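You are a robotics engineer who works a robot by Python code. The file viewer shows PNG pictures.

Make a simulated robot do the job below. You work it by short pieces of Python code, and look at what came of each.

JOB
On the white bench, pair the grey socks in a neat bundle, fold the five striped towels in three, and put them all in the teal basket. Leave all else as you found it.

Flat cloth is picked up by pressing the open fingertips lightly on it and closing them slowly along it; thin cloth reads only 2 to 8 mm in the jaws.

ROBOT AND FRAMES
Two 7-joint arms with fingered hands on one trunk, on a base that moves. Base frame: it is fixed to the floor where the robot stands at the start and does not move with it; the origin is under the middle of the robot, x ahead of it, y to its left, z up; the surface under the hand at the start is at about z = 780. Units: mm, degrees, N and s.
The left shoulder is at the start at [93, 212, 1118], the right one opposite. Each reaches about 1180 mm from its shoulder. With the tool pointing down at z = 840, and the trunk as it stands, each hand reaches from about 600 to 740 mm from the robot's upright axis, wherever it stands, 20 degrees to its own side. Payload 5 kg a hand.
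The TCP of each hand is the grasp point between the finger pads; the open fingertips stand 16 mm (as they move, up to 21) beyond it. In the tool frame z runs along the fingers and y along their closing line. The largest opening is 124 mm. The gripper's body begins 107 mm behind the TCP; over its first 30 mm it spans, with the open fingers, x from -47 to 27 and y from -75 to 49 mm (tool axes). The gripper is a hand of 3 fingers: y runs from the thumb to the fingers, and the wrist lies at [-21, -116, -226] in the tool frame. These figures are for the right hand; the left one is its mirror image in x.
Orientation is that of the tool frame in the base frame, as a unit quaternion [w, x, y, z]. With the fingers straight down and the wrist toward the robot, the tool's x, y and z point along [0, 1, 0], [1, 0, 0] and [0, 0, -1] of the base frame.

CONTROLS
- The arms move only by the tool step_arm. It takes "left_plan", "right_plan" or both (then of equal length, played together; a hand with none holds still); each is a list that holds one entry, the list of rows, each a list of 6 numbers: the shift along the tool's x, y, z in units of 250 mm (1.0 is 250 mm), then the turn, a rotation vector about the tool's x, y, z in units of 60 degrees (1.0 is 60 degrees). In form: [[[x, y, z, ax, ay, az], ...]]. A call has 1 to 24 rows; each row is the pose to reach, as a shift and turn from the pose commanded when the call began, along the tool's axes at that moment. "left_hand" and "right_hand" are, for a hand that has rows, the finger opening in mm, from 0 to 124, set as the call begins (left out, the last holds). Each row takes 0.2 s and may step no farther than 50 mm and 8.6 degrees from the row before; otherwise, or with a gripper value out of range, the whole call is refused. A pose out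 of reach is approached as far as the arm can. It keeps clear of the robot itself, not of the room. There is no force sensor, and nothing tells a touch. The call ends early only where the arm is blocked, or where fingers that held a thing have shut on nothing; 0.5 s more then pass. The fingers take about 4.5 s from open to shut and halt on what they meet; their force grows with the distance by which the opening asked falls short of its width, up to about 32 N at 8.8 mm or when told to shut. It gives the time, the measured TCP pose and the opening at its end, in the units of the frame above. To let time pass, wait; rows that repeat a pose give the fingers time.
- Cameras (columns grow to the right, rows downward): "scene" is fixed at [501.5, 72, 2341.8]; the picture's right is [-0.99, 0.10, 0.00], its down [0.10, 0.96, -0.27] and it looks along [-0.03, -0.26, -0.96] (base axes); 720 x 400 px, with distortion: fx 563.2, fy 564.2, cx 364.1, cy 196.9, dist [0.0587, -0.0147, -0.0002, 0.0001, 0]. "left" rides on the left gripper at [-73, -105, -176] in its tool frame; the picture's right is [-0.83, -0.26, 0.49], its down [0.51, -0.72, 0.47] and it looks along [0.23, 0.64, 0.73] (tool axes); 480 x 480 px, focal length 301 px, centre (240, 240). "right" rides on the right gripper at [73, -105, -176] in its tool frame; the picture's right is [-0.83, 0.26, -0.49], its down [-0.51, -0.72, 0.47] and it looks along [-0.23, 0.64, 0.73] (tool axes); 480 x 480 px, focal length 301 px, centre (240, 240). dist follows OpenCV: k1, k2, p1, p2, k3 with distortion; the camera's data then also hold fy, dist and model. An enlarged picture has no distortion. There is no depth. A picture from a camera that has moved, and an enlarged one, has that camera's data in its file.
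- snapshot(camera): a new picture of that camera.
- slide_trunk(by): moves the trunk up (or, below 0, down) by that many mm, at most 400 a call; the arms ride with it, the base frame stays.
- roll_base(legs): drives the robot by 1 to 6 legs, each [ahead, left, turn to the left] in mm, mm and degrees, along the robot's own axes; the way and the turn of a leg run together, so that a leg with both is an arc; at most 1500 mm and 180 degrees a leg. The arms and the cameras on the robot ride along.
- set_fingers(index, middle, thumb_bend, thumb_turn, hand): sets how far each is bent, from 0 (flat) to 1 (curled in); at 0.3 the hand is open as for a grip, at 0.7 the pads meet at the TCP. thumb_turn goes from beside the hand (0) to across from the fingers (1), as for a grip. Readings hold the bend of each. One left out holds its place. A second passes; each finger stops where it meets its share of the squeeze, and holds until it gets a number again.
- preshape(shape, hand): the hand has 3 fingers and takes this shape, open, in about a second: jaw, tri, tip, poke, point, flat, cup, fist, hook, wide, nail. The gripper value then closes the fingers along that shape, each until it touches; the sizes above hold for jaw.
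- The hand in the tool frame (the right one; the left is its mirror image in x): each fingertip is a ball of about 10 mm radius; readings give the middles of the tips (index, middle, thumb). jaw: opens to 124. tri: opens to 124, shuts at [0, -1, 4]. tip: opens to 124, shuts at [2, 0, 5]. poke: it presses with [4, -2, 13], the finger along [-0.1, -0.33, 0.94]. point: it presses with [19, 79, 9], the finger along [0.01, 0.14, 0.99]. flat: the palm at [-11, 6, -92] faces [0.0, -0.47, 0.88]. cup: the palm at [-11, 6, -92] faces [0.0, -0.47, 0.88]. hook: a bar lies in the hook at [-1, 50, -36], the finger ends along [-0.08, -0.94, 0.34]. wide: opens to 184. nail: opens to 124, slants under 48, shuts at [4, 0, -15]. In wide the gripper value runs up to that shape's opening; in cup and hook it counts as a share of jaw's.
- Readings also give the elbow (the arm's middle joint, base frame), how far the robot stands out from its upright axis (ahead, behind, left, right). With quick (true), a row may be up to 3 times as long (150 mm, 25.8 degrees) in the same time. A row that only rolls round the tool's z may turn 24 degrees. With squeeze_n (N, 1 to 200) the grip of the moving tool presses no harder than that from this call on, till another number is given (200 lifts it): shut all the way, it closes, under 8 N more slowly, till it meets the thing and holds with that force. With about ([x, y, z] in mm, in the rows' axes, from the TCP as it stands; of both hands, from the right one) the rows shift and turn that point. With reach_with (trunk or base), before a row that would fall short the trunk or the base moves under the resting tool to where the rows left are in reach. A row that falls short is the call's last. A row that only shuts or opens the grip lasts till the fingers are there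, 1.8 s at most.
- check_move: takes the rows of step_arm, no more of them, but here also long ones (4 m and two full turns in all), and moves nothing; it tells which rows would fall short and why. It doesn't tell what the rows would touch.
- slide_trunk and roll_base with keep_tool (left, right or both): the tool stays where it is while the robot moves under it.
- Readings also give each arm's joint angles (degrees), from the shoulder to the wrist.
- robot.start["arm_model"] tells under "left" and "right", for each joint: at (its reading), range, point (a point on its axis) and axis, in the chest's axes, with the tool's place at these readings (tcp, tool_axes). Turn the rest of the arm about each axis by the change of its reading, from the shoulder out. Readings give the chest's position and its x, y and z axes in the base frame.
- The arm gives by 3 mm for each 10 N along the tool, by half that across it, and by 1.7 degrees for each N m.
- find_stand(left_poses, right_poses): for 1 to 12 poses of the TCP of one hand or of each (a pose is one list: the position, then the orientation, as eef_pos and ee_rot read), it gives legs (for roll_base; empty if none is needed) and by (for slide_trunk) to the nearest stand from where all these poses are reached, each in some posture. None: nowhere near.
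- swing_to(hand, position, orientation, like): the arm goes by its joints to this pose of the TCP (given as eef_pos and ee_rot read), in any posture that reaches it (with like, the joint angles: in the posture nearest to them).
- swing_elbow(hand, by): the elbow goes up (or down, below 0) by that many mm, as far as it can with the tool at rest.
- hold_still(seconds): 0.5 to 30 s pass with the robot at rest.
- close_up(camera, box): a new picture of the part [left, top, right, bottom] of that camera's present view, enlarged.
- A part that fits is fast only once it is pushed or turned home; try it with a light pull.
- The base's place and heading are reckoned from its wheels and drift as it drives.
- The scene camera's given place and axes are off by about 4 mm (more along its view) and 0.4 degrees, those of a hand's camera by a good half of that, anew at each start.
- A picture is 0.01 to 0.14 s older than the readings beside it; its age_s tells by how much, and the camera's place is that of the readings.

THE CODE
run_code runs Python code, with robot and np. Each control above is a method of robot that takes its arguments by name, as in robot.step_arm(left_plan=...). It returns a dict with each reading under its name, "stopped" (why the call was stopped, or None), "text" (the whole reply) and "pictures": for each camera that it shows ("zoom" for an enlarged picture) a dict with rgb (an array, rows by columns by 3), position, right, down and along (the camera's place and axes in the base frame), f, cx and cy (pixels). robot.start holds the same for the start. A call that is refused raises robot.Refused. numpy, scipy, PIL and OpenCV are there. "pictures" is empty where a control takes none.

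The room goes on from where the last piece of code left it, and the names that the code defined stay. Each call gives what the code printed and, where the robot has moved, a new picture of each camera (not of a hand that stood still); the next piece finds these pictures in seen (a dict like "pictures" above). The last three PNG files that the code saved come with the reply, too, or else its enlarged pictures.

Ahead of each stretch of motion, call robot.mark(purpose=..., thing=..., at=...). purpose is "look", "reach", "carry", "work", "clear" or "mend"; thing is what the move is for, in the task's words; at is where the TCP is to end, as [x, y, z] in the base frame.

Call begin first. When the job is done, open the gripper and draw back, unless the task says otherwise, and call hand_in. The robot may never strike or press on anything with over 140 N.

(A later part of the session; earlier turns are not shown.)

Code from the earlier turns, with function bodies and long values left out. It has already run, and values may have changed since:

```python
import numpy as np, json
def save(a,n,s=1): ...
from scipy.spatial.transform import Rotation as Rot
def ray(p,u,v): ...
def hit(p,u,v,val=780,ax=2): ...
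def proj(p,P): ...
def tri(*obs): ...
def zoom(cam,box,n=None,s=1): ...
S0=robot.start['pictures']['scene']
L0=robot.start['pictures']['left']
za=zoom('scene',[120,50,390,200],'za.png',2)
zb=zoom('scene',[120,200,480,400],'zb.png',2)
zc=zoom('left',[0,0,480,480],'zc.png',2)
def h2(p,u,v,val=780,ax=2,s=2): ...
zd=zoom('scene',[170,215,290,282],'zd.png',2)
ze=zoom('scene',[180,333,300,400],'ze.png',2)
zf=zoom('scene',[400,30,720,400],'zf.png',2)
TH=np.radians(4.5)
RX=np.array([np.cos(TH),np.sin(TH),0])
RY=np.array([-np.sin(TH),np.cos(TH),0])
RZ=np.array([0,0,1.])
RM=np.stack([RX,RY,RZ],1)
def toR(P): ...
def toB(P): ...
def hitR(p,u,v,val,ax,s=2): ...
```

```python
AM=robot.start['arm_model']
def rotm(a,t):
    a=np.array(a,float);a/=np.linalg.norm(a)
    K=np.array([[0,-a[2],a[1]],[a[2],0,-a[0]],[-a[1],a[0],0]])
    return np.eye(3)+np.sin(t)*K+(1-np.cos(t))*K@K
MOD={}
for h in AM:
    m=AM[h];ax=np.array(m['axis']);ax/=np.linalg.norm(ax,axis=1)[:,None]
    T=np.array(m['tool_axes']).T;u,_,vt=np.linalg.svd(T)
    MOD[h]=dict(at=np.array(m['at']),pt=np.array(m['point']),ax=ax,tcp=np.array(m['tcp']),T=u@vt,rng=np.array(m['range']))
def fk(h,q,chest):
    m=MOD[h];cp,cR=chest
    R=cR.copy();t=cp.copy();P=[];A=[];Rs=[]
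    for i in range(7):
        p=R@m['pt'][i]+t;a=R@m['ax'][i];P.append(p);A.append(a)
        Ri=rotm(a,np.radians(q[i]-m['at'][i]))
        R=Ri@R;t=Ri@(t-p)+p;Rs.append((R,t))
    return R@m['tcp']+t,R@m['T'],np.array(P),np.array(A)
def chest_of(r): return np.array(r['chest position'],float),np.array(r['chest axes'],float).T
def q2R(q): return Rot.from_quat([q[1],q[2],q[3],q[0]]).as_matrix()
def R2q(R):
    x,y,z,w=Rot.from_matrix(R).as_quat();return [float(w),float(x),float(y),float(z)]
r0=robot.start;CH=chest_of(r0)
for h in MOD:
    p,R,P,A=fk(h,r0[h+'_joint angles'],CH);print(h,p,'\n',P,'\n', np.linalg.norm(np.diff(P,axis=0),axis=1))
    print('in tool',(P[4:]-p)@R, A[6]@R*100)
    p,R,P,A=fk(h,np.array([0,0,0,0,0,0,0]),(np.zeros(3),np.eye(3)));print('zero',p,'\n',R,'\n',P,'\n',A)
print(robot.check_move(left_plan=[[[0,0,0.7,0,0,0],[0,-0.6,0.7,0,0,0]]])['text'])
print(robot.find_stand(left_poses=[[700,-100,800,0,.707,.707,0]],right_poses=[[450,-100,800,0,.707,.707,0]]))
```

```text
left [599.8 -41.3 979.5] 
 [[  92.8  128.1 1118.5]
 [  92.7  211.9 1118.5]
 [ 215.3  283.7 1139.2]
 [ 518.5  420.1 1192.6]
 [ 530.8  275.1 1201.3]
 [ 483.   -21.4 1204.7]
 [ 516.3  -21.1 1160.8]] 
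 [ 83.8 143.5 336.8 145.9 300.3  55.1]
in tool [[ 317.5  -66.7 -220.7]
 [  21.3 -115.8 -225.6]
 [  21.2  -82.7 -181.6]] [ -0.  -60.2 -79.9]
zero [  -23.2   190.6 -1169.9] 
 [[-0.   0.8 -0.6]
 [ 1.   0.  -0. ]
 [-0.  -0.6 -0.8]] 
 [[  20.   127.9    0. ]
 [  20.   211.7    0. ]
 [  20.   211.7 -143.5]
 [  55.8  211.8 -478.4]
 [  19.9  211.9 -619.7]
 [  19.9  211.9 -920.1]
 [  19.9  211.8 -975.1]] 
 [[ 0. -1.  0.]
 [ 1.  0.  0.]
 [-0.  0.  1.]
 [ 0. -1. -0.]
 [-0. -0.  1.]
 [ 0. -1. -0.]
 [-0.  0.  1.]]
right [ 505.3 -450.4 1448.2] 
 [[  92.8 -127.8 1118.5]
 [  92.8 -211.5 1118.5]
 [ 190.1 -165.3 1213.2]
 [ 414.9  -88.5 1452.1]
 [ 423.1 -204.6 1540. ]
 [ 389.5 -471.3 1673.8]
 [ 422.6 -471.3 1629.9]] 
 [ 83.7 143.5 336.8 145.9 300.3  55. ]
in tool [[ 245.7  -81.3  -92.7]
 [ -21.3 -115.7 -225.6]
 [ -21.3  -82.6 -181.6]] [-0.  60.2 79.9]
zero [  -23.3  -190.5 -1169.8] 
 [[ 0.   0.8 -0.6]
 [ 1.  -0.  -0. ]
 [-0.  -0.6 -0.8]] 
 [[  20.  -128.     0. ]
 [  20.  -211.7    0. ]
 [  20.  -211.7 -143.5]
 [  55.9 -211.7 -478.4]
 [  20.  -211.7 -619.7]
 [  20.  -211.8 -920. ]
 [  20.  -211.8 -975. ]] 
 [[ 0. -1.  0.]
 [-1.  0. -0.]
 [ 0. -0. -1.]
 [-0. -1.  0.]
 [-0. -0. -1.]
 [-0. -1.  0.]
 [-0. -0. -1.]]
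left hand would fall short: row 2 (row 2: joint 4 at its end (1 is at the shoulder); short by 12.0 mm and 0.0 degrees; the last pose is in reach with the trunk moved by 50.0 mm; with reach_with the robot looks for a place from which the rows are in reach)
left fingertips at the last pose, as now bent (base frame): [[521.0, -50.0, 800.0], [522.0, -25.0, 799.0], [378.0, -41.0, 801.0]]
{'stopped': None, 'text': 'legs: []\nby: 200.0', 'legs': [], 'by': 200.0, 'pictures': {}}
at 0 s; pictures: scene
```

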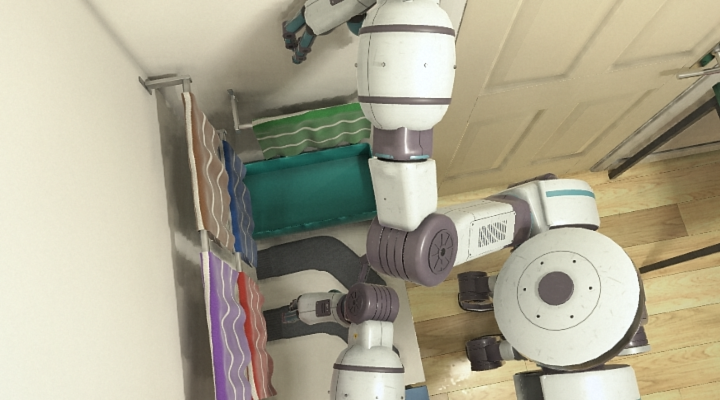

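```python
import time
from scipy.optimize import least_squares
def Rz(d): return rotm([0,0,1],np.radians(d))
def Ry(d): return rotm([0,1,0],np.radians(d))
def Rx(d): return rotm([1,0,0],np.radians(d))
RDOWN=np.array([[0,1,0],[1,0,0],[0,0,-1.]]).T
def Odown(yaw=0,tilt=0): return Rz(yaw)@Ry(-tilt)@RDOWN      # room frame; fingers side toward yaw, tilt: z leans toward the fingers side
def Oup(head=0,pitch=0,roll=0): return Rz(head)@Ry(-pitch)@Rx(roll)@np.array([[0,-1,0],[0,0,-1],[1,0,0.]]).T   # palm up, z pitched up
def jac(p,P,A): return np.vstack([np.cross(A,p-P).T,A.T*300])
def perr(p,R,pt,Rt): return np.r_[pt-p,Rot.from_matrix(Rt@R.T).as_rotvec()*300]
def ik(h,pt,Rt,q0,chest,it=60):
    q=np.array(q0,float);lo,hi=MOD[h]['rng'].T
    for k in range(it):
        p,R,P,A=fk(h,q,chest);e=perr(p,R,pt,Rt)
        if np.linalg.norm(e)<0.3: break
        J=jac(p,P,A);w=np.ones(7)
        for _ in range(3):
            Jw=J*w;dq=np.degrees(w*(Jw.T@np.linalg.solve(Jw@Jw.T+100*np.eye(6),e)))
            bad=((q<=lo+1e-6)&(dq<0))|((q>=hi-1e-6)&(dq>0))
            if not bad.any(): break
            w[bad]=0
        dq*=min(1,20/max(1e-9,abs(dq).max()));q=np.clip(q+dq,lo,hi)
    return q,np.linalg.norm(e)
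ENV=dict(bench=790,wallX=815,wallY=-545,front=358,rim=885,bx=(410,770),by=(-520,-320))
def segd(P,a,b):
    a=np.array(a,float);b=np.array(b,float);t=np.clip((P-a)@(b-a)/((b-a)@(b-a)),0,1);return np.linalg.norm(P-a-t[:,None]*(b-a),axis=1)
def spheres(h,q,chest):
    p,R,P,A=fk(h,q,chest);s=1 if h=='right' else -1
    C=[];r=[];n=[]
    for t in np.linspace(.2,1,5): C.append(P[1]+t*(P[3]-P[1]));r.append(62 if t<1 else 80);n.append('upper' if t<1 else 'elbow')
    for d,rr in ((0,58),(50,50),(110,62),(160,71),(220,71),(280,62),(360,55)): C.append(P[5]+(P[4]-P[5])*d/300);r.append(rr);n.append('fore%d'%d)
    for c,rr,nm in (((-21,-83,-182),42,'h1'),((-12,-45,-145),42,'h2'),((-8,5,-110),42,'h3'),((0,-45,-100),30,'h4'),((73,-105,-176),25,'cam'),((-4,38,-60),24,'kn'),((0,-45,-55),20,'th')):
        C.append(p+R@(np.array(c)*[s,1,1]));r.append(rr);n.append(nm)
    return np.array(C),np.array(r,float),n
def clear(h,q,chest):
    C,r,n=spheres(h,q,chest);E=ENV;D={}
    D['wallX']=E['wallX']-C[:,0]-r;D['wallY']=C[:,1]-E['wallY']-r
    D['bench']=np.hypot(np.maximum(E['front']-C[:,0],0),np.maximum(C[:,2]-E['bench'],0))-r
    D['railL']=segd(C,(732,-500,1170),(732,130,1170))-r-12;D['railU']=segd(C,(732,-500,1420),(732,130,1420))-r-12
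    D['railG']=np.minimum(segd(C,(400,-460,1170),(690,-460,1170)),segd(C,(400,-460,1170),(400,-545,1170)))-r-12
    (x0,x1),(y0,y1),z=E['bx'],E['by'],E['rim']
    Cb=C.copy();Cb[:,2]=np.maximum(Cb[:,2],z)
    D['basket']=np.min([segd(Cb,(a,b,z),(c,d,z)) for a,b,c,d in((x0,y0,x1,y0),(x0,y1,x1,y1),(x0,y0,x0,y1),(x1,y0,x1,y1))],0)-r
    k=min(D,key=lambda k:D[k].min());i=D[k].argmin();return round(float(D[k][i])),k,n[i]
def sols(h,pt,Rt,chest,N=40,seed=0):
    rg=np.random.default_rng(seed);lo,hi=MOD[h]['rng'].T;out=[]
    for k in range(N):
        q0=rg.uniform(lo,hi);q0[:4]=rg.uniform([0,0,-90,40],[120,70,90,120])
        q,e=ik(h,np.array(pt,float),Rt,q0,chest)
        if e<1: out.append(q)
    return out
def mkchest(x,y,yaw,dz):
    bow=34.6-dz*0.1
    return np.array([x,y,0])+Rz(yaw)@np.array([76-dz*.1,0,1130+dz]),Rz(yaw)@Ry(bow)
def show(h,pt,Rt,chest,N=40,top=6):
    S=sols(h,pt,Rt,chest,N);lo,hi=MOD[h]['rng'].T
    S=sorted(S,key=lambda q:-min(clear(h,q,chest)[0],60)-min(np.min(np.minimum(q-lo,hi-q)),25)*2)
    for q in S[:top]: print('  ',np.round(q).astype(int),'elb',np.round(fk(h,q,chest)[2][3]).astype(int),clear(h,q,chest))
    if not S: print('   none')
ch=mkchest(-130,-40,-5,150)
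for nm,h,pt,R in [('sock far','left',(700,-80,800),Odown(-40)),('sock near','right',(460,0,800),Odown(20)),
  ('red L','left',(715,50,985),Oup(0,40)),('red R','right',(715,-140,985),Oup(0,40)),
  ('blue L','left',(715,-240,985),Oup(0,30)),('blue R','right',(715,-425,985),Oup(-10,30)),
  ('green L','left',(640,-440,985),Oup(-90,20)),('green R','right',(460,-440,985),Oup(-90,20)),
  ('fold L','left',(440,50,820),Oup(0,-45)),('fold R','right',(440,-140,820),Oup(0,-45))]:
    print(nm);show(h,pt,R,ch,top=5)
```

```text
sock far
   [ 91  34 -92  87  57 -43  30] elb [ 382  364 1137] (45, 'bench', 'th')
   [ 83  33 -81  87  54 -48  24] elb [ 364  363 1091] (45, 'bench', 'th')
   [ 79  32 -74  87  52 -52  21] elb [ 354  359 1065] (45, 'bench', 'th')
   [ 82  33 -80  87  54 -49  24] elb [ 363  363 1088] (45, 'bench', 'th')
   [ 61  23 -45  87  41 -66   5] elb [299 302 955] (45, 'bench', 'th')
sock near
   [ 44  19 -52 119  12 -86  35] elb [ 131 -403  862] (45, 'bench', 'th')
   [ 47  21 -56 119  13 -85  39] elb [ 148 -421  878] (44, 'wallY', 'elbow')
   [ 26  -2 -31 119  -2 -88   5] elb [  16 -230  802] (45, 'bench', 'th')
   [ 25  -4 -29 119  -4 -88   3] elb [   8 -212  802] (45, 'bench', 'th')
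   [ 52  23 -61 119  16 -83  44] elb [ 171 -441  900] (24, 'wallY', 'elbow')
red L
   [ 56  38 -64 104 134  63  93] elb [240 407 962] (71, 'bench', 'fore160')
   [ 66  40 -77 104 -42 -68 -80] elb [ 276  420 1010] (78, 'bench', 'h3')
   [ 52  36 -58 104 -47 -59 -90] elb [221 397 939] (60, 'bench', 'fore220')
   [ 51  35 -57 104 133  59  89] elb [216 393 933] (57, 'bench', 'fore220')
   [ 45  32 -49 104 131  54  84] elb [191 374 904] (43, 'bench', 'fore220')
red R
   [ 41  15 -41  99 129  40  71] elb [ 118 -378  848] (28, 'bench', 'fore160')
   [ 48  22 -52  99 131  48  80] elb [ 155 -429  885] (27, 'basket', 'fore220')
   [ 39  13 -38  99 129  38  68] elb [ 109 -363  840] (25, 'bench', 'fore160')
   [ 39  13 -37  99 129  37  67] elb [ 105 -356  837] (24, 'bench', 'fore160')
   [  35    7  -30   99  -49  -31 -122] elb [  83 -310  821] (20, 'bench', 'fore160')
blue L
   [ 57   3 -60  87 137  70  74] elb [273 134 904] (41, 'basket', 'h3')
   [ 84   9 -95  87 -19 -85 -80] elb [ 400  168 1065] (41, 'basket', 'h3')
   [  59    5  -63   87  -41  -71 -104] elb [287 142 916] (41, 'basket', 'h3')
   [  50   -2  -50   87  -50  -62 -114] elb [222  98 872] (41, 'basket', 'h3')
   [ 50  -2 -50  87 130  62  66] elb [222  98 872] (41, 'basket', 'h3')
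blue R
   [  35   28  -19  104  -20  -38 -131] elb [  56 -484  869] (-19, 'wallY', 'elbow')
   [  31   14   -5  104  -10  -34 -157] elb [  52 -379  825] (-3, 'basket', 'fore110')
   [ 34 -11  17 104  12 -34 154] elb [  89 -187  826] (-9, 'basket', 'fore110')
   [ 34 -12  17 104  13 -35 153] elb [  90 -185  826] (-9, 'basket', 'fore110')
   [ 34  25 -16 104 162  37  44] elb [  54 -461  856] (3, 'basket', 'fore110')
green L
   [ 69   7 -57  73 -83  43 -56] elb [347 159 979] (19, 'basket', 'h3')
   [ 64   3 -47  73 -92  50 -56] elb [319 130 948] (19, 'basket', 'h3')
   [ 64   3 -48  73  88 -49 124] elb [321 133 950] (19, 'basket', 'h3')
   [ 69   7 -57  73  97 -43 124] elb [347 160 979] (19, 'basket', 'h3')
   [ 104    9 -116   73   25   22 -120] elb [ 444  168 1214] (19, 'basket', 'h3')
green R
   [ 33  -7  -9 106  98 100  61] elb [  84 -207  821] (19, 'basket', 'h3')
   [ 33  -7  -9 106  98 101  61] elb [  84 -209  821] (19, 'basket', 'h3')
   [ 33 -10  -6 106  96  97  60] elb [  82 -183  824] (19, 'basket', 'h3')
   [ 34  -3 -12 106 101 104  62] elb [  87 -237  820] (19, 'basket', 'h3')
   [ 33 -13  -4 106  94  94  60] elb [  81 -163  828] (19, 'basket', 'h3')
fold L
   [  63   45  -68  128 -131   97   78] elb [ 251  456 1019] (22, 'bench', 'kn')
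   [  60   44  -65  128 -133   98   77] elb [ 241  451 1003] (22, 'bench', 'kn')
   [ 84  48 -92 128  55 -84 -92] elb [ 309  465 1121] (22, 'bench', 'kn')
   [  91   47 -100  128   57  -80  -89] elb [ 325  461 1153] (22, 'bench', 'kn')
   [ 90  47 -99 128  57 -80 -89] elb [ 324  461 1151] (22, 'bench', 'kn')
fold R
   [  44   23  -46  123 -149  114   54] elb [ 124 -442  874] (22, 'bench', 'kn')
   [  43   22  -45  123   30 -115 -128] elb [ 118 -433  868] (22, 'bench', 'kn')
   [  43   22  -45  123   30 -115 -128] elb [ 117 -433  867] (22, 'bench', 'kn')
   [  45   24  -47  123 -148  113   55] elb [ 128 -448  880] (17, 'wallY', 'elbow')
   [  45   24  -48  123 -147  113   55] elb [ 130 -450  881] (15, 'wallY', 'elbow')
at 0 s; pictures: none, as the robot has not moved
```

```python
KEY=[('sock far','left',(700,-80,800),Odown(-40)),('sock near','right',(460,0,800),Odown(20)),
  ('red L','left',(715,50,985),Oup(0,40)),('red R','right',(715,-140,985),Oup(0,40)),
  ('blue L','left',(715,-240,985),Oup(0,30)),('blue R','right',(715,-425,985),Oup(-10,30)),
  ('brown R','right',(715,-425,1240),Oup(-10,40)),
  ('green L','left',(640,-440,985),Oup(-90,20)),('green R','right',(460,-440,985),Oup(-90,20)),
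  ('fold L','left',(545,25,820),Oup(-90,-45)),('fold R','right',(355,25,820),Oup(-90,-30)),
  ('hang L','left',(545,-100,1200),Oup(-90,-15)),('hang R','right',(355,-100,1200),Oup(-90,-45)),
  ('bask R','right',(520,-420,810),Odown(0)),('bask L','left',(520,-420,810),Oup(0,-55))]
def score(h,pt,Rt,chest):
    S=sols(h,pt,Rt,chest,24);lo,hi=MOD[h]['rng'].T
    if not S: return 'none'
    q=max(S,key=lambda q:min(clear(h,q,chest)[0],60)+min(np.min(np.minimum(q-lo,hi-q)),25)*2)
    return '%3d/%2d'%(clear(h,q,chest)[0],np.min(np.minimum(q-lo,hi-q)))
ST=[(-130,-40,-5,250),(-60,-40,-5,250),(-200,-40,-5,250),(-130,0,-15,250),(-130,-40,-5,150),(-220,0,-10,150)]
print(' '*10,ST)
for nm,h,pt,R in KEY: print('%-10s'%nm,[score(h,pt,R,mkchest(*s)) for s in ST])
```

```text
[(-130, -40, -5, 250), (-60, -40, -5, 250), (-200, -40, -5, 250), (-130, 0, -15, 250), (-130, -40, -5, 150), (-220, 0, -10, 150)]
sock far   [' 45/52', ' 45/26', ' 45/29', ' 45/32', ' 45/54', ' 45/52']
sock near  [' 32/35', ' 28/27', ' 41/44', ' 45/38', ' 24/25', ' 45/20']
red L      [' 74/46', ' 71/43', ' 78/46', ' 77/45', ' 71/29', ' 67/29']
red R      [' 61/35', ' 56/39', ' 61/38', ' 63/37', ' 28/34', ' 52/32']
blue L     [' 41/25', ' 41/28', ' 41/26', ' 41/30', ' 41/26', ' 41/30']
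blue R     [' 24/14', ' 22/15', ' 17/46', ' 31/45', ' -9/11', ' 11/45']
brown R    ['  0/10', '  0/ 9', '  0/11', '  0/11', '  0/11', '  0/12']
green L    [' 19/26', ' 19/32', ' 19/23', ' 19/35', ' 19/29', ' 19/25']
green R    [' 19/16', ' 19/15', ' 19/14', ' 19/14', ' 19/14', ' 19/13']
fold L     [' 22/43', ' 22/34', ' 22/43', ' 22/39', ' 22/33', ' 22/34']
fold R     ['  3/20', '  3/20', '  3/19', '  3/15', '  3/15', '  3/18']
hang L     [' 98/31', ' 98/20', ' 98/38', ' 98/26', ' 98/31', ' 98/30']
hang R     [' 92/ 3', '132/ 1', '143/12', '  8/12', '112/ 1', ' 29/ 6']
bask R     [' 40/ 2', ' 40/ 2', ' 40/ 3', ' 40/ 2', ' 40/10', ' 40/13']
bask L     ['  3/ 6', '  3/ 9', '  2/ 0', '  3/14', '  3/10', '  3/ 5']
at 0 s; pictures: none, as the robot has not moved
```

```python
robot.mark(purpose='reach',thing='grey socks',at=[430,-42,979])
r=robot.roll_base(legs=[[-170,0,0]])
print(r['text'])
```

```text
time_s: 4.7
left_eef_pos: [538.3, -41.4, 979.4]
left_ee_rot: [0.0, 0.706, 0.708, 0.004]
left_opening: 123.6
left_shape: jaw
left_bend: [0.3, 0.3, 0.3, 0.97]
left_fingertips: [[-8.9, 70.9, 4.6], [15.8, 71.7, 5.0], [-0.1, -72.7, 1.6]]
left_joint angles: [134.2, 30.0, -87.2, 128.9, 64.4, -96.4, 97.0]
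left_elbow: [457.9, 420.2, 1193.1]
right_eef_pos: [444.6, -449.8, 1448.3]
right_ee_rot: [0.002, 0.706, 0.708, -0.002]
right_opening: 123.6
right_shape: jaw
right_bend: [0.3, 0.3, 0.3, 0.97]
right_fingertips: [[8.8, 71.1, 4.5], [-16.1, 72.3, 5.1], [0.1, -72.0, 1.7]]
right_joint angles: [168.8, -18.8, 66.5, 93.9, 80.6, 115.0, 101.1]
right_elbow: [354.1, -88.0, 1452.0]
trunk travel left (down, up): [-309.0, 255.0]
robot x, y, heading: [-60.1, 0.7, -0.2]
stands out: [700.0, 290.0, 490.0, 530.0]
chest position: [15.0, 0.3, 1129.7]
chest axes: [[0.8235, 0.0001, -0.5673], [-0.0004, 1.0, -0.0003], [0.5673, 0.0005, 0.8235]]
stopped in leg 1: the robot was blocked (the scanner: something stands in an arm's way); the commanded pose is now the measured one
at 5 s; pictures: scene, right, left
```

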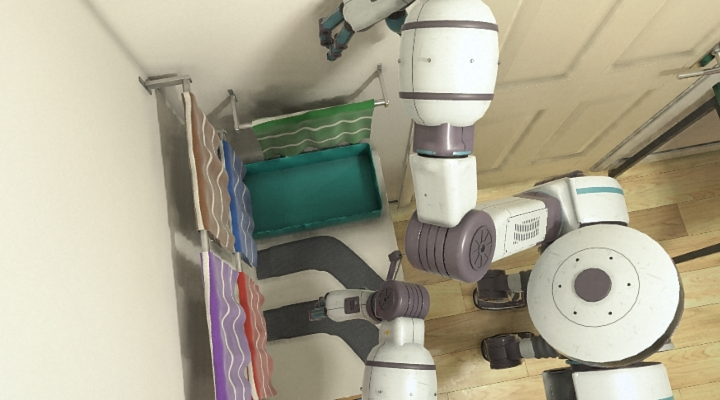

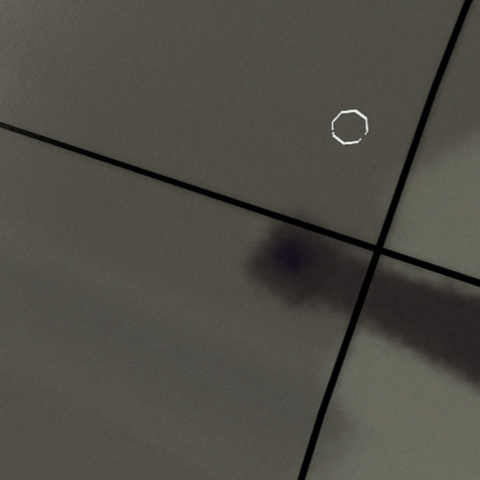

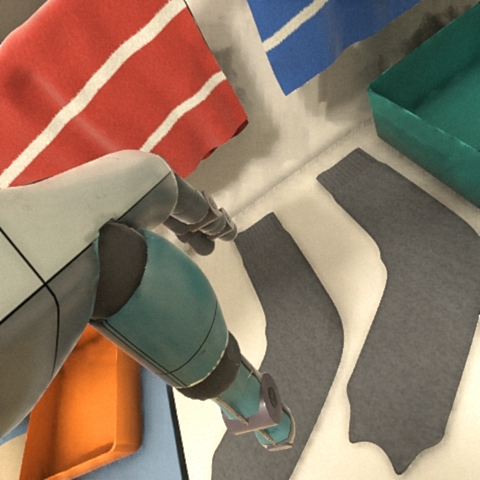

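```python
S1=seen['scene'];L1=seen['left'];cur=r
print(L1['position'],L1['right']*1000,L0['right']*1000)
zg=zoom('scene',[200,60,470,400],'zg.png',2)
zh=zoom('left',[0,0,480,480],'zh.png',2)
zi=zoom('scene',[230,230,430,380],'zi.png',2)
for z in (zg,zh,zi): print(z['rgb'].shape,z['f'],z['cx'],z['cy'])
```

```text
[ 434.  -115.7 1154.7] [-256.7 -829.  -496.8] [-257.1 -828.9 -497. ]
(399, 720, 3) 665.3 394.0 160.7
(480, 480, 3) 301.1 240.0 240.0
(399, 720, 3) 1508.9 450.8 -88.3
at 5 s; pictures: zg.png, zh.png, zi.png
```

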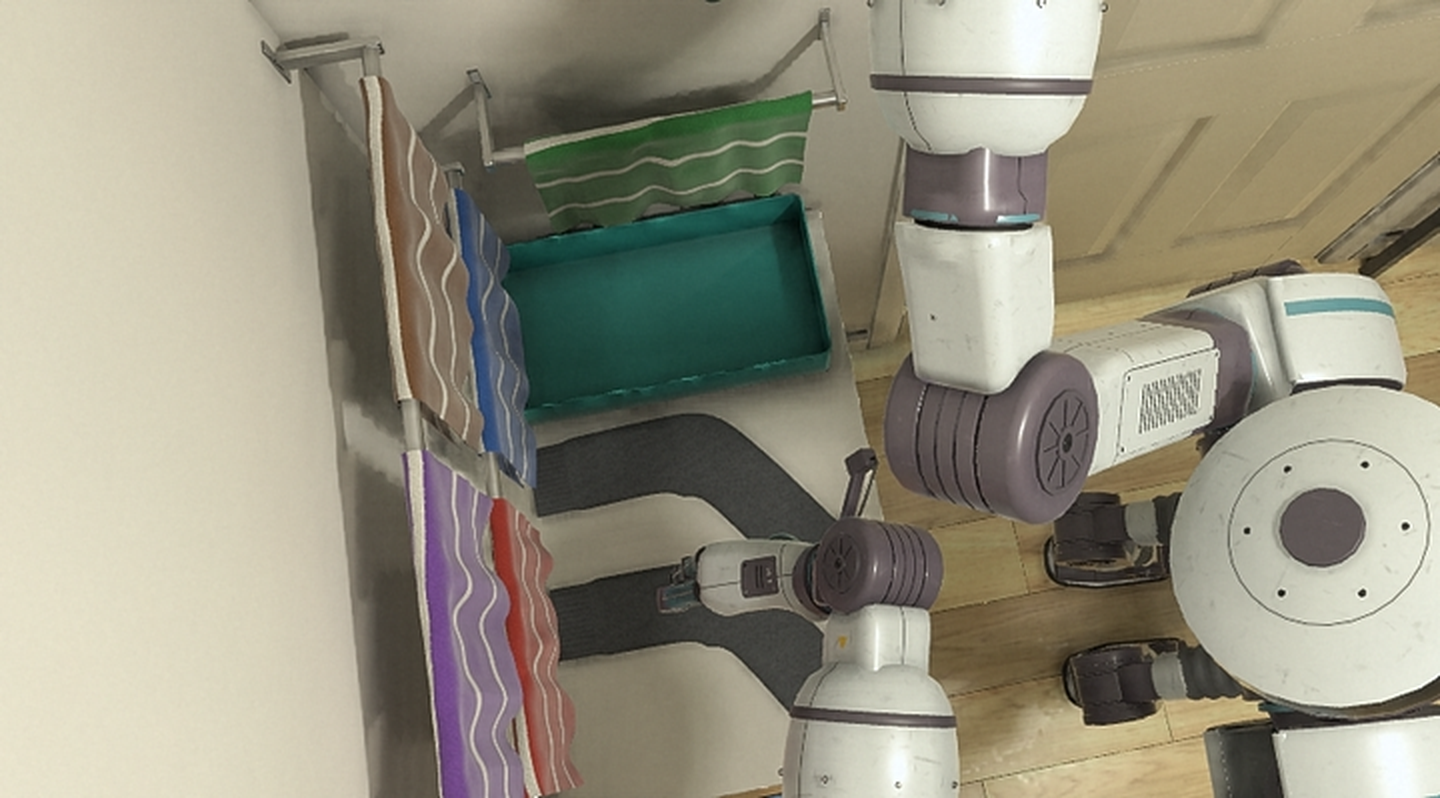

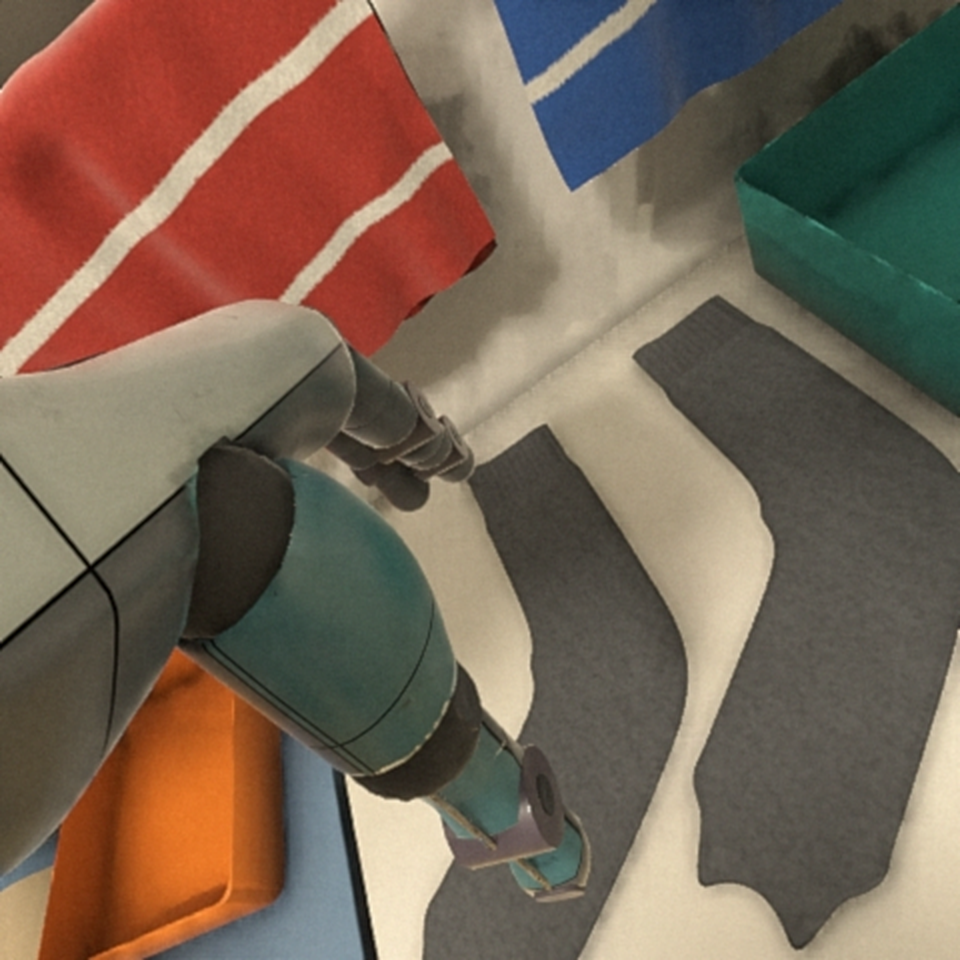

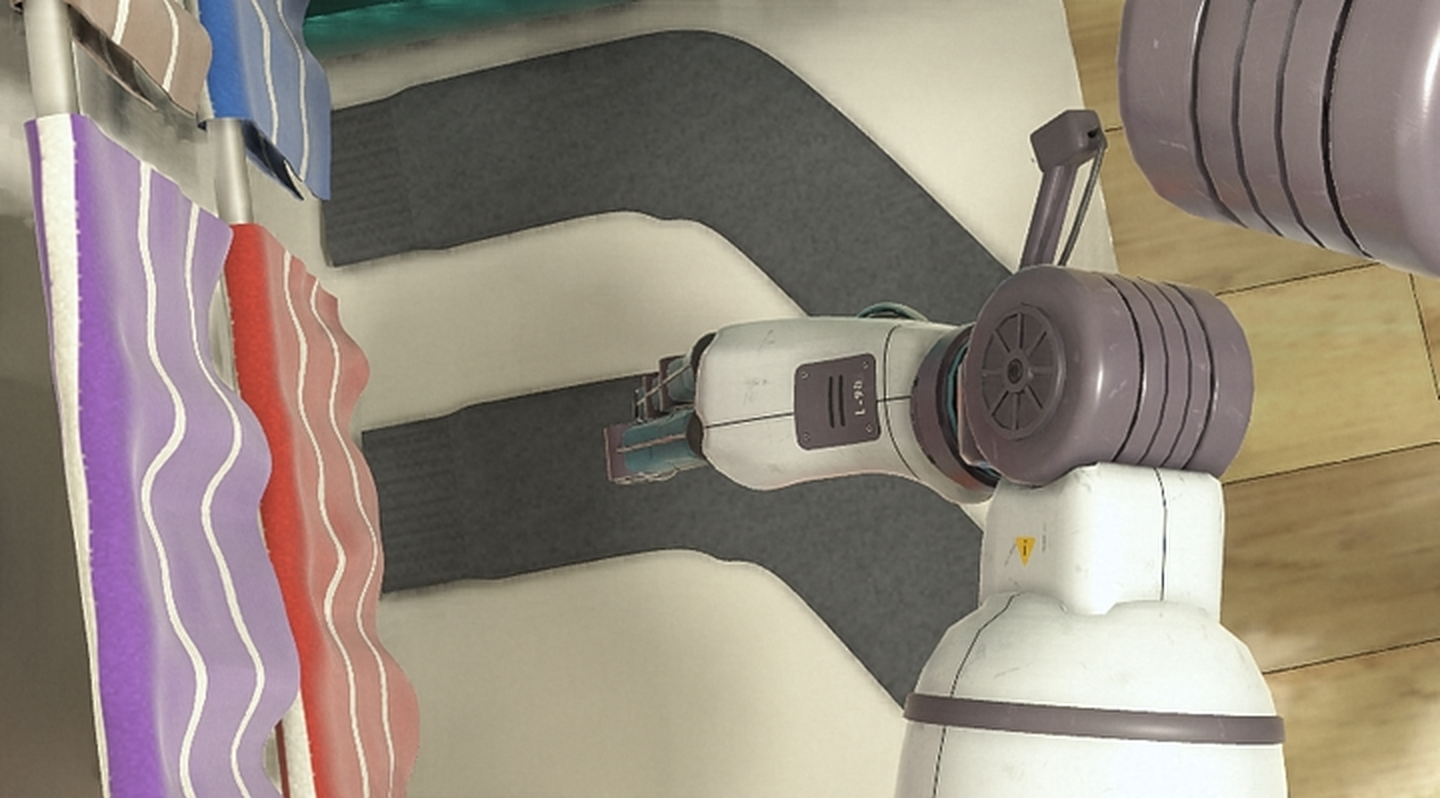

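```python
for n,a,b in [('Rc1',(669,407),(634,356)),('Rc2',(762,341),(716,296)),('Lc1',(572,478),(546,425)),('blue',(617,243),(572,191)),('red',(527,295),(495,240)),('rim',(792,215),(738,177)),('base',(805,318),(755,272)),('bluestripe',(574,138),(531,94))]:
    X,e=tri((zc,a[0]/2,a[1]/2),(zh,b[0]/2,b[1]/2));print(n,toR(X),e)
for zz in (782,795):
  print(zz,[hitR(zh,*uv,zz,2) for uv in [(634,356),(716,296),(702,883),(797,948),(888,875),(695,770),(775,545)]])
  print(zz,[hitR(zi,*uv,zz,2) for uv in [(332,266),(362,432),(384,595),(700,30),(625,211),(670,548)]])
print('green rail',[ (hitR(zg,835,100,Y,1),hitR(zg,810,95,Y,1),hitR(zg,525,150,Y,1),hitR(zg,800,190,Y+10,1),hitR(zg,552,228,Y+10,1)) for Y in (-455,-465)])
print('mounts',hitR(zg,824,28,-545,1),hitR(zg,478,85,-545,1))
print('basket',[hitR(zg,*uv,880,2) for uv in [(803,197),(828,349),(528,410),(512,243)]],[hitR(zg,*uv,785,2) for uv in [(830,366),(530,422),(785,222)]])
print('bench',[hitR(zg,*uv,782,2) for uv in [(821,211),(868,445),(883,515)]],'frame',hitR(zg,858,350,0,2),hitR(zg,880,346,0,2))
```

```text
Rc1 [ 759.5 -212.9  800. ] [0.2, 0.2]
Rc2 [ 761.2 -287.5  800.6] [0.7, 0.7]
Lc1 [ 766.4 -126.5  785.6] [0.2, 0.2]
blue [ 731.3 -217.6  965.2] [0.3, 0.3]
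red [ 746.5 -169.9  961.5] [0.2, 0.2]
rim [ 775.2 -330.   868.9] [0.7, 0.7]
base [ 751.8 -314.6  807.3] [0.1, 0.1]
bluestripe [ 743.3 -222.  1014.9] [0.1, 0.1]
782 [array([ 776.6, -216.3,  782. ]), array([ 778.7, -293.9,  782. ]), array([450. , -69.1, 782. ]), array([413.4, -95.1, 782. ]), array([ 422.8, -147.3,  782. ]), array([495.4, -94. , 782. ]), array([ 580.1, -203.6,  782. ])]
782 [array([ 760.3, -208.6,  782. ]), array([ 756.1, -122.4,  782. ]), array([755.7, -40.8, 782. ]), array([ 553.9, -297.2,  782. ]), array([ 607.4, -209.9,  782. ]), array([611.2, -38.1, 782. ])]
795 [array([ 764.3, -214. ,  795. ]), array([ 766.3, -288.9,  795. ]), array([449.1, -71.9, 795. ]), array([413.8, -96.9, 795. ]), array([ 422.8, -147.3,  795. ]), array([492.9, -95.9, 795. ]), array([ 574.7, -201.7,  795. ])]
795 [array([ 758.2, -206.5,  795. ]), array([ 754. , -121.1,  795. ]), array([753.6, -40.2, 795. ]), array([ 553.5, -294.4,  795. ]), array([ 606.5, -207.8,  795. ]), array([610.3, -37.5, 795. ])]
green rail [(array([ 375.3, -455. , 1254.1]), array([ 398.2, -455. , 1273.1]), array([ 652. , -455. , 1257.1]), array([ 407.2, -445. , 1072.4]), array([ 659.4, -445. , 1083.3])), (array([ 372.7, -465. , 1231.8]), array([ 396. , -465. , 1251.2]), array([ 655. , -465. , 1234.9]), array([ 405.1, -455. , 1045.8]), array([ 662.6, -455. , 1057. ]))]
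mounts [ 367.4 -545.  1217.3] [ 692.  -545.  1216.4]
basket [array([ 390.4, -508.2,  880. ]), array([ 395.5, -322.8,  880. ]), array([ 738.8, -313.2,  880. ]), array([ 732.2, -512.1,  880. ])] [array([ 389.9, -324.8,  785. ]), array([ 753.5, -320.8,  785. ]), array([ 410.7, -514.8,  785. ])]
bench [array([ 363.9, -522.2,  782. ]), array([ 363.2, -222.9,  782. ]), array([ 361.9, -138.6,  782. ])] frame [ 276.  -525.2    0. ] [ 235.3 -525.5    0. ]
at 5 s; pictures: none, as the robot has not moved
```

```python
def chestR(r):
    p,R=chest_of(r);return toR(p),RM.T@R
def poseR(r,h): return toR(r[h+'_eef_pos']),RM.T@q2R(r[h+'_ee_rot'])
def Q(r,h): return np.array(r[h+'_joint angles'],float)
def armarm(ql,qr,ch):
    C1,r1,n1=spheres('left',ql,ch);C2,r2,n2=spheres('right',qr,ch)
    D=np.linalg.norm(C1[:,None]-C2[None],axis=2)-r1[:,None]-r2[None];i,j=np.unravel_index(D.argmin(),D.shape);return round(float(D[i,j])),n1[i],n2[j]
def simswing(h,q0,q1,ch,qo,n=11):
    for t in np.linspace(0,1,n):
        q=q0+t*(q1-q0);p,R,P,A=fk(h,q,ch)
        print('  %.1f'%t,'tcp',np.round(p),'wr',np.round(P[5]),'elb',np.round(P[3]),clear(h,q,ch),armarm(qo,q,ch) if h=='right' else armarm(q,qo,ch))
ch=chestR(cur);qr=Q(cur,'right');ql=Q(cur,'left')
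show('right',(450,-230,1000),Odown(20),ch,top=8)
for tgt in ([60,-5,-20,120,0,-110,20],):
    q1,e=ik('right',np.array([450,-230,1000.]),Odown(20),tgt,ch);print(q1,e);simswing('right',qr,q1,ch,ql)
ch2=mkchest(-60,5,-4.5,250)
q2,e=ik('right',*poseR(cur,'right'),qr,ch2);print('kept',q2,e,fk('right',q2,ch2)[2][3])
l2,e=ik('left',*poseR(cur,'left'),ql,ch2);print('kept',l2,e,fk('left',l2,ch2)[2][3])
show('right',(450,-230,1000),Odown(20),ch2,top=8)
```

```text
[  29  147    6  143  -97   15 -119] elb [  71 -476 1516] (-11, 'wallY', 'elbow')
   [ 29 147   6 143  83 -15  61] elb [  70 -477 1515] (-12, 'wallY', 'elbow')
   [  77   42  -11  143   68 -115   36] elb [ 259 -550  878] (-85, 'wallY', 'elbow')
   [  78   46  -14  143   69 -111   38] elb [ 247 -570  898] (-105, 'wallY', 'elbow')
   [  80   50  -17  143 -109  106 -140] elb [ 234 -593  924] (-128, 'wallY', 'elbow')
   [  80   50  -17  143 -109  106 -140] elb [ 234 -594  924] (-129, 'wallY', 'elbow')
   [  81   52  -18  143 -109  105 -140] elb [ 229 -601  934] (-136, 'wallY', 'elbow')
   [  81   53  -19  143   72 -104   41] elb [ 226 -605  939] (-140, 'wallY', 'elbow')
[  77.3   42.6  -11.5  143.4   67.9 -114.4   36.4] 0.07268662037206686
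  0.0 tcp [ 407. -484. 1448.] wr [ 290. -495. 1674.] elb [ 346. -116. 1452.] (-8, 'wallY', 'fore0') (122, 'fore0', 'upper')
  0.1 tcp [ 350. -640. 1403.] wr [ 277. -535. 1623.] elb [ 396. -168. 1406.] (-119, 'wallY', 'kn') (93, 'fore0', 'upper')
  0.2 tcp [ 232. -740. 1413.] wr [ 261. -552. 1582.] elb [ 436. -219. 1348.] (-217, 'wallY', 'kn') (82, 'fore0', 'elbow')
  0.3 tcp [ 111. -752. 1486.] wr [ 248. -548. 1552.] elb [ 462. -270. 1282.] (-238, 'wallY', 'kn') (66, 'cam', 'upper')
  0.4 tcp [  48. -673. 1595.] wr [ 245. -527. 1527.] elb [ 474. -318. 1211.] (-179, 'wallY', 'kn') (71, 'cam', 'upper')
  0.5 tcp [  80. -528. 1685.] wr [ 254. -493. 1503.] elb [ 470. -364. 1138.] (-62, 'wallY', 'h3') (104, 'cam', 'upper')
  0.6 tcp [ 198. -364. 1699.] wr [ 274. -452. 1472.] elb [ 451. -408. 1068.] (-33, 'railG', 'fore360') (153, 'cam', 'upper')
  0.7 tcp [ 352. -228. 1604.] wr [ 301. -407. 1430.] elb [ 417. -448. 1005.] (-57, 'railG', 'fore280') (197, 'cam', 'upper')
  0.8 tcp [ 472. -158. 1416.] wr [ 327. -363. 1374.] elb [ 372. -486.  951.] (-38, 'railG', 'fore220') (164, 'fore0', 'th')
  0.9 tcp [ 508. -163. 1191.] wr [ 346. -323. 1304.] elb [ 318. -520.  908.] (-55, 'wallY', 'elbow') (38, 'cam', 'th')
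  1.0 tcp [ 450. -230. 1000.] wr [ 349. -290. 1226.] elb [ 257. -552.  880.] (-87, 'wallY', 'elbow') (37, 'cam', 'h3')
kept [120.8 -22.9  67.7 122.5  94.2 110.9  83.8] 0.00048015593971092795 [ 422.7  -89.  1553.4]
kept [  99.8   25.7 -114.1  123.    39.3  -80.1  109.7] 0.022182890328876388 [ 484.9  353.3 1364. ]
   [ 12  20  -1 139  30 -99  -1] elb [  32 -378  928] (87, 'wallY', 'elbow')
   [  15  -10   13  139   13 -111  -32] elb [  75 -144  909] (116, 'railG', 'fore0')
   [  15  -12   14  139   12 -112  -34] elb [  79 -130  912] (116, 'railG', 'fore0')
   [  12   10    3  139 -154  104  170] elb [  40 -303  908] (116, 'railG', 'fore0')
   [  12   11    3  139 -154  104  170] elb [  40 -305  908] (116, 'railG', 'fore0')
   [  12   12    2  139 -153  103  172] elb [  38 -319  911] (116, 'railG', 'fore0')
   [  19  -23   21  139    3 -113  -47] elb [111 -46 942] (116, 'railG', 'fore0')
   [  12   13    2  139 -153  103  172] elb [  38 -320  911] (116, 'railG', 'fore0')
at 5 s; pictures: none, as the robot has not moved
```

```python
ENV.update(bx=(392,775),by=(-512,-322),rim=880)
def clear2(h,q,chest):
    c=clear(h,q,chest);C,r,n=spheres(h,q,chest)
    # hanging towels, fingertips, own trunk
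    p,R,P,A=fk(h,q,chest);tips=np.array([p+R@np.array(v) for v in ((0,72,5),(0,-72,5))]);C=np.vstack([C,tips]);r=np.r_[r,15,15];n=n+['tip','tip']
    D={'towF':np.hypot(np.maximum(715-C[:,0],0),np.maximum(965-C[:,2],0)+np.maximum(C[:,2]-1440,0))-r,
       'towG':np.linalg.norm(np.stack([np.maximum(365-C[:,0],0),np.maximum(C[:,1]+450,0),np.maximum(990-C[:,2],0)+np.maximum(C[:,2]-1240,0)],1),axis=1)-r,
       'wall':C[:,1]+525-r}
    k=min(D,key=lambda k:D[k].min());i=D[k].argmin()
    return min(c,(round(float(D[k][i])),k,n[i]))
def simswing(h,q0,q1,ch,qo,n=11):
    pa=fk(h,q0,ch)[0];pb=fk(h,q1,ch)[0]
    for t in np.linspace(0,1,n):
        q=q0+t*(q1-q0);p,R,P,A=fk(h,q,ch)
        print('  %.1f'%t,'tcp',np.round(p),'dev',round(segd(p[None],pa,pb)[0]),'wr',np.round(P[5]),'elb',np.round(P[3]),clear2(h,q,ch),armarm(qo,q,ch) if h=='right' else armarm(q,qo,ch))
chF=mkchest(-170,20,-10,250)
show('right',(470,-160,900),Odown(50),chF,top=6);show('left',(690,-250,900),Odown(-68),chF,top=6)
for qa in ([140,-10,20,110,60,70,70],[130,-5,10,110,50,40,60],[120,-5,10,115,40,0,50]):
    print(qa);simswing('right',qr,np.array(qa,float),ch,ql,6)
```

```text
[  26    7  -11  107 -143   93  142] elb [  15 -284  930] (128, 'basket', 'th')
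   [ 25   4  -8 107  35 -95 -41] elb [  16 -260  926] (128, 'basket', 'th')
   [  25  -13    7  107   19 -103  -58] elb [  36 -123  936] (128, 'basket', 'th')
   [  25  -14    7  107   19 -104  -58] elb [  37 -121  937] (128, 'basket', 'th')
   [  25  -17   10  107   16 -105  -62] elb [ 43 -97 944] (128, 'basket', 'th')
   [  25  -15    9  107 -163  104  120] elb [  40 -109  940] (128, 'basket', 'th')
   [ 65   6 -52  56  58 -60 -26] elb [ 341  166 1124] (10, 'railL', 'fore0')
   [ 80  12 -87  55  86 -43 -19] elb [ 390  198 1221] (9, 'railL', 'fore0')
   [ 81  12 -88  55  87 -42 -19] elb [ 391  198 1226] (9, 'railL', 'fore0')
   [ 75  11 -76  55  78 -48 -20] elb [ 378  195 1190] (9, 'railL', 'fore0')
   [ 82  12 -91  55  90 -41 -19] elb [ 394  198 1235] (9, 'railL', 'fore0')
   [ 73  10 -70  55  72 -51 -21] elb [ 369  191 1171] (9, 'railL', 'fore0')
[140, -10, 20, 110, 60, 70, 70]
  0.0 tcp [ 407. -484. 1448.] dev 0 wr [ 290. -495. 1674.] elb [ 346. -116. 1452.] (-28, 'wall', 'fore0') (122, 'fore0', 'upper')
  0.2 tcp [ 359. -544. 1438.] dev 62 wr [ 269. -484. 1668.] elb [ 375. -130. 1424.] (-55, 'wall', 'tip') (96, 'fore0', 'upper')
  0.4 tcp [ 295. -583. 1446.] dev 97 wr [ 255. -459. 1664.] elb [ 403. -143. 1392.] (-107, 'wall', 'tip') (70, 'fore0', 'elbow')
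  0.6 tcp [ 227. -593. 1472.] dev 98 wr [ 248. -423. 1660.] elb [ 427. -155. 1357.] (-130, 'wall', 'tip') (45, 'fore0', 'elbow')
  0.8 tcp [ 164. -572. 1513.] dev 65 wr [ 250. -378. 1653.] elb [ 448. -167. 1318.] (-120, 'wall', 'tip') (25, 'fore0', 'elbow')
  1.0 tcp [ 117. -521. 1561.] dev 0 wr [ 260. -326. 1640.] elb [ 466. -177. 1277.] (-76, 'wall', 'tip') (13, 'fore0', 'elbow')
[130, -5, 10, 110, 50, 40, 60]
  0.0 tcp [ 407. -484. 1448.] dev 0 wr [ 290. -495. 1674.] elb [ 346. -116. 1452.] (-28, 'wall', 'fore0') (122, 'fore0', 'upper')
  0.2 tcp [ 342. -576. 1437.] dev 112 wr [ 274. -485. 1665.] elb [ 386. -138. 1413.] (-93, 'wall', 'tip') (89, 'fore0', 'upper')
  0.4 tcp [ 250. -624. 1469.] dev 188 wr [ 269. -456. 1659.] elb [ 421. -159. 1368.] (-159, 'wall', 'tip') (56, 'fore0', 'elbow')
  0.6 tcp [ 165. -609. 1540.] dev 199 wr [ 277. -410. 1652.] elb [ 451. -179. 1316.] (-159, 'wall', 'tip') (32, 'fore0', 'elbow')
  0.8 tcp [ 117. -530. 1629.] dev 134 wr [ 299. -353. 1636.] elb [ 473. -197. 1260.] (-90, 'wall', 'tip') (14, 'cam', 'upper')
  1.0 tcp [ 126. -400. 1706.] dev 0 wr [ 332. -287. 1607.] elb [ 488. -215. 1199.] (38, 'wall', 'tip') (-10, 'cam', 'upper')
[120, -5, 10, 115, 40, 0, 50]
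  0.0 tcp [ 407. -484. 1448.] dev 0 wr [ 290. -495. 1674.] elb [ 346. -116. 1452.] (-28, 'wall', 'fore0') (122, 'fore0', 'upper')
  0.2 tcp [ 330. -608. 1431.] dev 148 wr [ 287. -488. 1651.] elb [ 396. -139. 1400.] (-130, 'wall', 'tip') (76, 'fore0', 'elbow')
  0.4 tcp [ 216. -657. 1490.] dev 261 wr [ 293. -460. 1632.] elb [ 438. -160. 1339.] (-201, 'wall', 'tip') (34, 'fore0', 'elbow')
  0.6 tcp [ 141. -605. 1606.] dev 291 wr [ 310. -415. 1611.] elb [ 469. -180. 1270.] (-163, 'wall', 'tip') (13, 'fore0', 'elbow')
  0.8 tcp [ 157. -467. 1720.] dev 197 wr [ 339. -357. 1581.] elb [ 488. -198. 1195.] (-29, 'wall', 'tip') (-22, 'cam', 'upper')
  1.0 tcp [ 267. -289. 1766.] dev 0 wr [ 374. -291. 1535.] elb [ 495. -215. 1116.] (139, 'wall', 'h3') (-7, 'cam', 'upper')
at 5 s; pictures: none, as the robot has not moved
```

```python
from scipy.optimize import minimize
def track(h,q,poses,chs):
    out=[]
    for i,(p,R) in enumerate(poses):
        c=chs[i] if isinstance(chs,list) else chs
        q,e=ik(h,np.array(p,float),R,q,c);out.append((q,e))
    return out
def interp(p0,R0,p1,R1,n):
    rv=Rot.from_matrix(R1@R0.T).as_rotvec()
    return [(np.array(p0)+(np.array(p1)-np.array(p0))*t,Rot.from_rotvec(rv*t).as_matrix()@R0) for t in np.linspace(0,1,n+1)[1:]]
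p0,R0=poseR(cur,'right')
for tgt,Rt in [((430,-320,1400),R0),((480,-300,1450),Odown(0,30)),((500,-280,1450),Odown(10,45))]:
    T=track('right',qr,interp(p0,R0,tgt,Rt,8),ch)
    print(tgt)
    for q,e in T[1::2]: print('   ',np.round(q),round(e),np.round(fk('right',q,ch)[2][[3,5]]).ravel(),clear2('right',q,ch),armarm(ql,q,ch))
def rows_from(p0,R0,poses):
    return [[*(R0.T@(np.array(p)-p0)/250).tolist(),*(np.degrees(Rot.from_matrix(R0.T@R).as_rotvec())/60).tolist()] for p,R in poses]
print(robot.check_move(right_plan=[rows_from(p0,R0,interp(p0,R0,(500,-280,1450),Odown(10,45),8))])['text'])
```

```text
(430, -320, 1400)
    [168. -23.  66.  97.  80. 115. 102.] 6 [ 347.  -82. 1438.  298. -461. 1663.] (6, 'wall', 'fore0') (105, 'fore0', 'upper')
    [168. -23.  69.  96.  80. 115. 104.] 46 [ 345.  -82. 1441.  311. -466. 1661.] (1, 'wall', 'fore0') (108, 'fore0', 'upper')
    [170. -23.  72.  95.  79. 115. 106.] 86 [ 337.  -83. 1449.  327. -472. 1659.] (-5, 'wall', 'fore0') (117, 'fore0', 'upper')
    [170. -23.  78.  93.  78. 115. 109.] 127 [ 339.  -84. 1447.  374. -481. 1640.] (-14, 'wall', 'fore0') (115, 'fore0', 'upper')
(480, -300, 1450)
    [168. -23.  66.  99.  87. 115. 103.] 10 [ 346.  -82. 1440.  283. -461. 1660.] (6, 'wall', 'fore0') (107, 'fore0', 'upper')
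    [168. -23.  67.  99.  95. 115. 106.] 53 [ 346.  -82. 1440.  285. -466. 1653.] (1, 'wall', 'fore0') (107, 'fore0', 'upper')
    [167. -23.  67.  99. 103. 115. 109.] 96 [ 352.  -82. 1434.  295. -467. 1647.] (0, 'wall', 'fore0') (101, 'fore0', 'upper')
    [133. -23.  28. 116. 138. 115. 135.] 120 [ 464.  -76. 1215.  320. -306. 1565.] (112, 'towF', 'tip') (-86, 'fore0', 'elbow')
(500, -280, 1450)
    [169. -23.  68. 100.  90. 115. 102.] 14 [ 339.  -82. 1447.  276. -470. 1651.] (-3, 'wall', 'fore0') (115, 'fore0', 'upper')
    [170. -23.  72. 102. 100. 115. 103.] 63 [ 337.  -82. 1449.  289. -488. 1622.] (-21, 'wall', 'fore0') (117, 'fore0', 'upper')
    [170. -23.  78. 103. 110. 115. 102.] 107 [ 339.  -84. 1447.  317. -504. 1585.] (-37, 'wall', 'fore0') (115, 'fore0', 'upper')
    [170. -23.  90. 106. 116. 115.  96.] 152 [ 345.  -85. 1442.  373. -522. 1506.] (-55, 'wall', 'fore0') (109, 'fore0', 'upper')
right hand would fall short: row 2, 3, 4, 5, 6, 7, 8 (row 2: joint 1, 2, 6 at its end (1 is at the shoulder); short by 11.0 mm and 2.0 degrees; another posture of the arm reaches the last pose; with reach_with the robot looks for a place from which the rows are in reach)
right fingertips at the last pose, as now bent (base frame): [[569.0, -218.0, 1497.0], [577.0, -242.0, 1497.0], [472.0, -253.0, 1398.0]]
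at 5 s; pictures: scene
```

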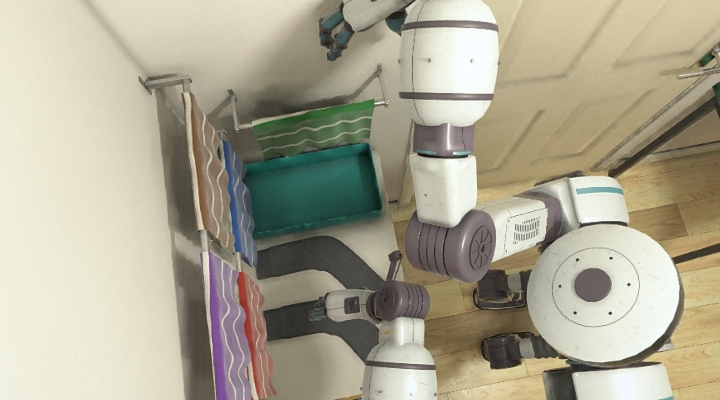

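```python
def vrot(a,t):
    K=np.array([[0,-a[2],a[1]],[a[2],0,-a[0]],[-a[1],a[0],0]])
    return np.eye(3)+np.sin(t)[:,None,None]*K+(1-np.cos(t))[:,None,None]*(K@K)
def vfk(h,q,chest):
    m=MOD[h];N=len(q);R=np.tile(chest[1],(N,1,1));t=np.tile(chest[0],(N,1));P=[]
    for i in range(7):
        p=R@m['pt'][i]+t;P.append(p)
        R=R@vrot(m['ax'][i],np.radians(q[:,i]-m['at'][i]));t=p-R@m['pt'][i]
    return R@m['tcp']+t,R@m['T'],np.stack(P,1)
HS=[((-21,-83,-182),42,'h1'),((-12,-45,-145),42,'h2'),((-8,5,-110),42,'h3'),((0,-45,-100),30,'h4'),((73,-105,-176),22,'cam'),((-4,50,-60),26,'kn'),((0,-50,-55),22,'th')]
FS=((0,55),(50,48),(110,62),(160,71),(220,71),(280,62),(360,55))
def vsph(h,q,chest,op=124):
    p,R,P=vfk(h,q,chest);s=1 if h=='right' else -1;C=[];r=[];n=[]
    for t in np.linspace(.2,1,5): C.append(P[:,1]+t*(P[:,3]-P[:,1]));r.append(62 if t<1 else 80);n.append('upper' if t<1 else 'elbow')
    for d,rr in FS: C.append(P[:,5]+(P[:,4]-P[:,5])*d/300);r.append(rr);n.append('fore%d'%d)
    for c,rr,nm in HS+([((-4,op/2+10,0),18,'tipF'),((0,-op/2-10,0),14,'tipT')] if op is not None else []): C.append(p+R@(np.array(c)*[s,1,1]));r.append(rr);n.append(nm)
    return np.stack(C,1),np.array(r,float),n,p
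def box(C,lo,hi): return np.linalg.norm(np.maximum(np.maximum(np.array(lo)-C,C-np.array(hi)),0),axis=-1)
def vclear(h,q,chest,qo=None,op=124):
    C,r,n,p=vsph(h,q,chest,op)
    D=[C[...,1]+542-r, box(C,(150,-600,0),(290,-522,2100))-r,box(C,(358,-600,0),(900,900,790))-r,box(C,(715,-545,960),(900,130,1450))-r,box(C,(365,-600,985),(700,-452,1240))-r,box(C,(390,-515,700),(780,-320,880))-r,815-C[...,0]-r]
    Cc=(C-chest[0])@chest[1];d=box(Cc,(-60,-60,-400),(40,60,120))-100-r;d[:,:3]=999;D.append(d)
    if qo is not None:
        C2,r2,_,_=vsph('left' if h=='right' else 'right',qo[None],chest,op)
        D.append((np.linalg.norm(C[:,:,None]-C2[0][None,None],axis=-1)-r[None,:,None]-r2).min(2))
    return np.min(D,0).min(1),p
def planswing(h,q0,q1,ch,qo,nv=1,iters=60,seed=0,need=35):
    rg=np.random.default_rng(seed);lo,hi=MOD[h]['rng'].T;ts=np.linspace(0,1,13)[:,None]
    c0=vclear(h,q0[None],ch,qo)[0][0]
    def cost(V):
        W=[q0,*V,q1];qq=np.vstack([a+ts*(b-a) for a,b in zip(W[:-1],W[1:])]);c,p=vclear(h,qq,ch,qo)
        req=np.full(len(qq),need,float);req[:13]=np.minimum(need,c0+np.arange(13)*6);req[-3:]=10
        dev=0
        for k in range(len(W)-1):
            pp=p[13*k:13*k+13];dev+=max(0,segd(pp,pp[0],pp[-1]+1e-6).max()-170)+max(0,min(pp[0,2],pp[-1,2])-pp[:,2].min()-35)
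        return 3*np.maximum(req-c,0).sum()+3*dev+0.25*np.linalg.norm(np.diff(p,axis=0),axis=1).sum()+sum(np.linalg.norm(b-a) for a,b in zip(W[:-1],W[1:]))
    mu=np.array([q0+(q1-q0)*(k+1)/(nv+1) for k in range(nv)]);sg=np.ones_like(mu)*45
    for it in range(iters):
        X=np.clip(mu+sg*rg.normal(size=(60,*mu.shape)),lo+3,hi-3);cs=np.array([cost(x) for x in X]);E=X[cs.argsort()[:10]]
        sg=0.7*sg+0.3*np.sqrt(((E-mu)**2).mean(0));mu=E.mean(0)
    return mu,cost(mu)
t0=time.time()
for nm,c in (('here',ch),('back',mkchest(-170,20,-4.5,0)),('backleft',mkchest(-170,55,-4.5,0))):
    q1=np.array([60,5,-10,115,20,-70,-10.]);print(nm,fk('right',q1,c)[0],vclear('right',q1[None],c,ql)[0])
    for nv in (1,2):
        V,cs=planswing('right',qr,q1,c,ql,nv,40);print(nv,np.round(V),round(cs),round(time.time()-t0))
```

```text
here [ 759.2 -118.1  879.6] [-51.1]
1 [[166.  -1.   5.  78. 161. 110. 131.]] 2045 3
2 [[158. -19.  -4.  79. 127. 110.  43.]
 [159.   3. -41.  86. 161.  91.  -2.]] 2035 7
back [ 649.8 -103.4  879.3] [3.5]
1 [[148.   2. -22.  95. 161. 112.  97.]] 1269 11
2 [[155. -16.  11.  91. 127. 110. 108.]
 [148.   4. -27.  98. 161.  94. 107.]] 1219 15
backleft [649.8 -68.4 879.3] [3.5]
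1 [[141.   3. -20.  99. 161. 112.  85.]] 1176 18
2 [[159. -12.  -4. 104.  90. 112.  57.]
 [ 87.  25.  17. 139. 105. -48.   5.]] 914 22
at 5 s; pictures: none, as the robot has not moved
```

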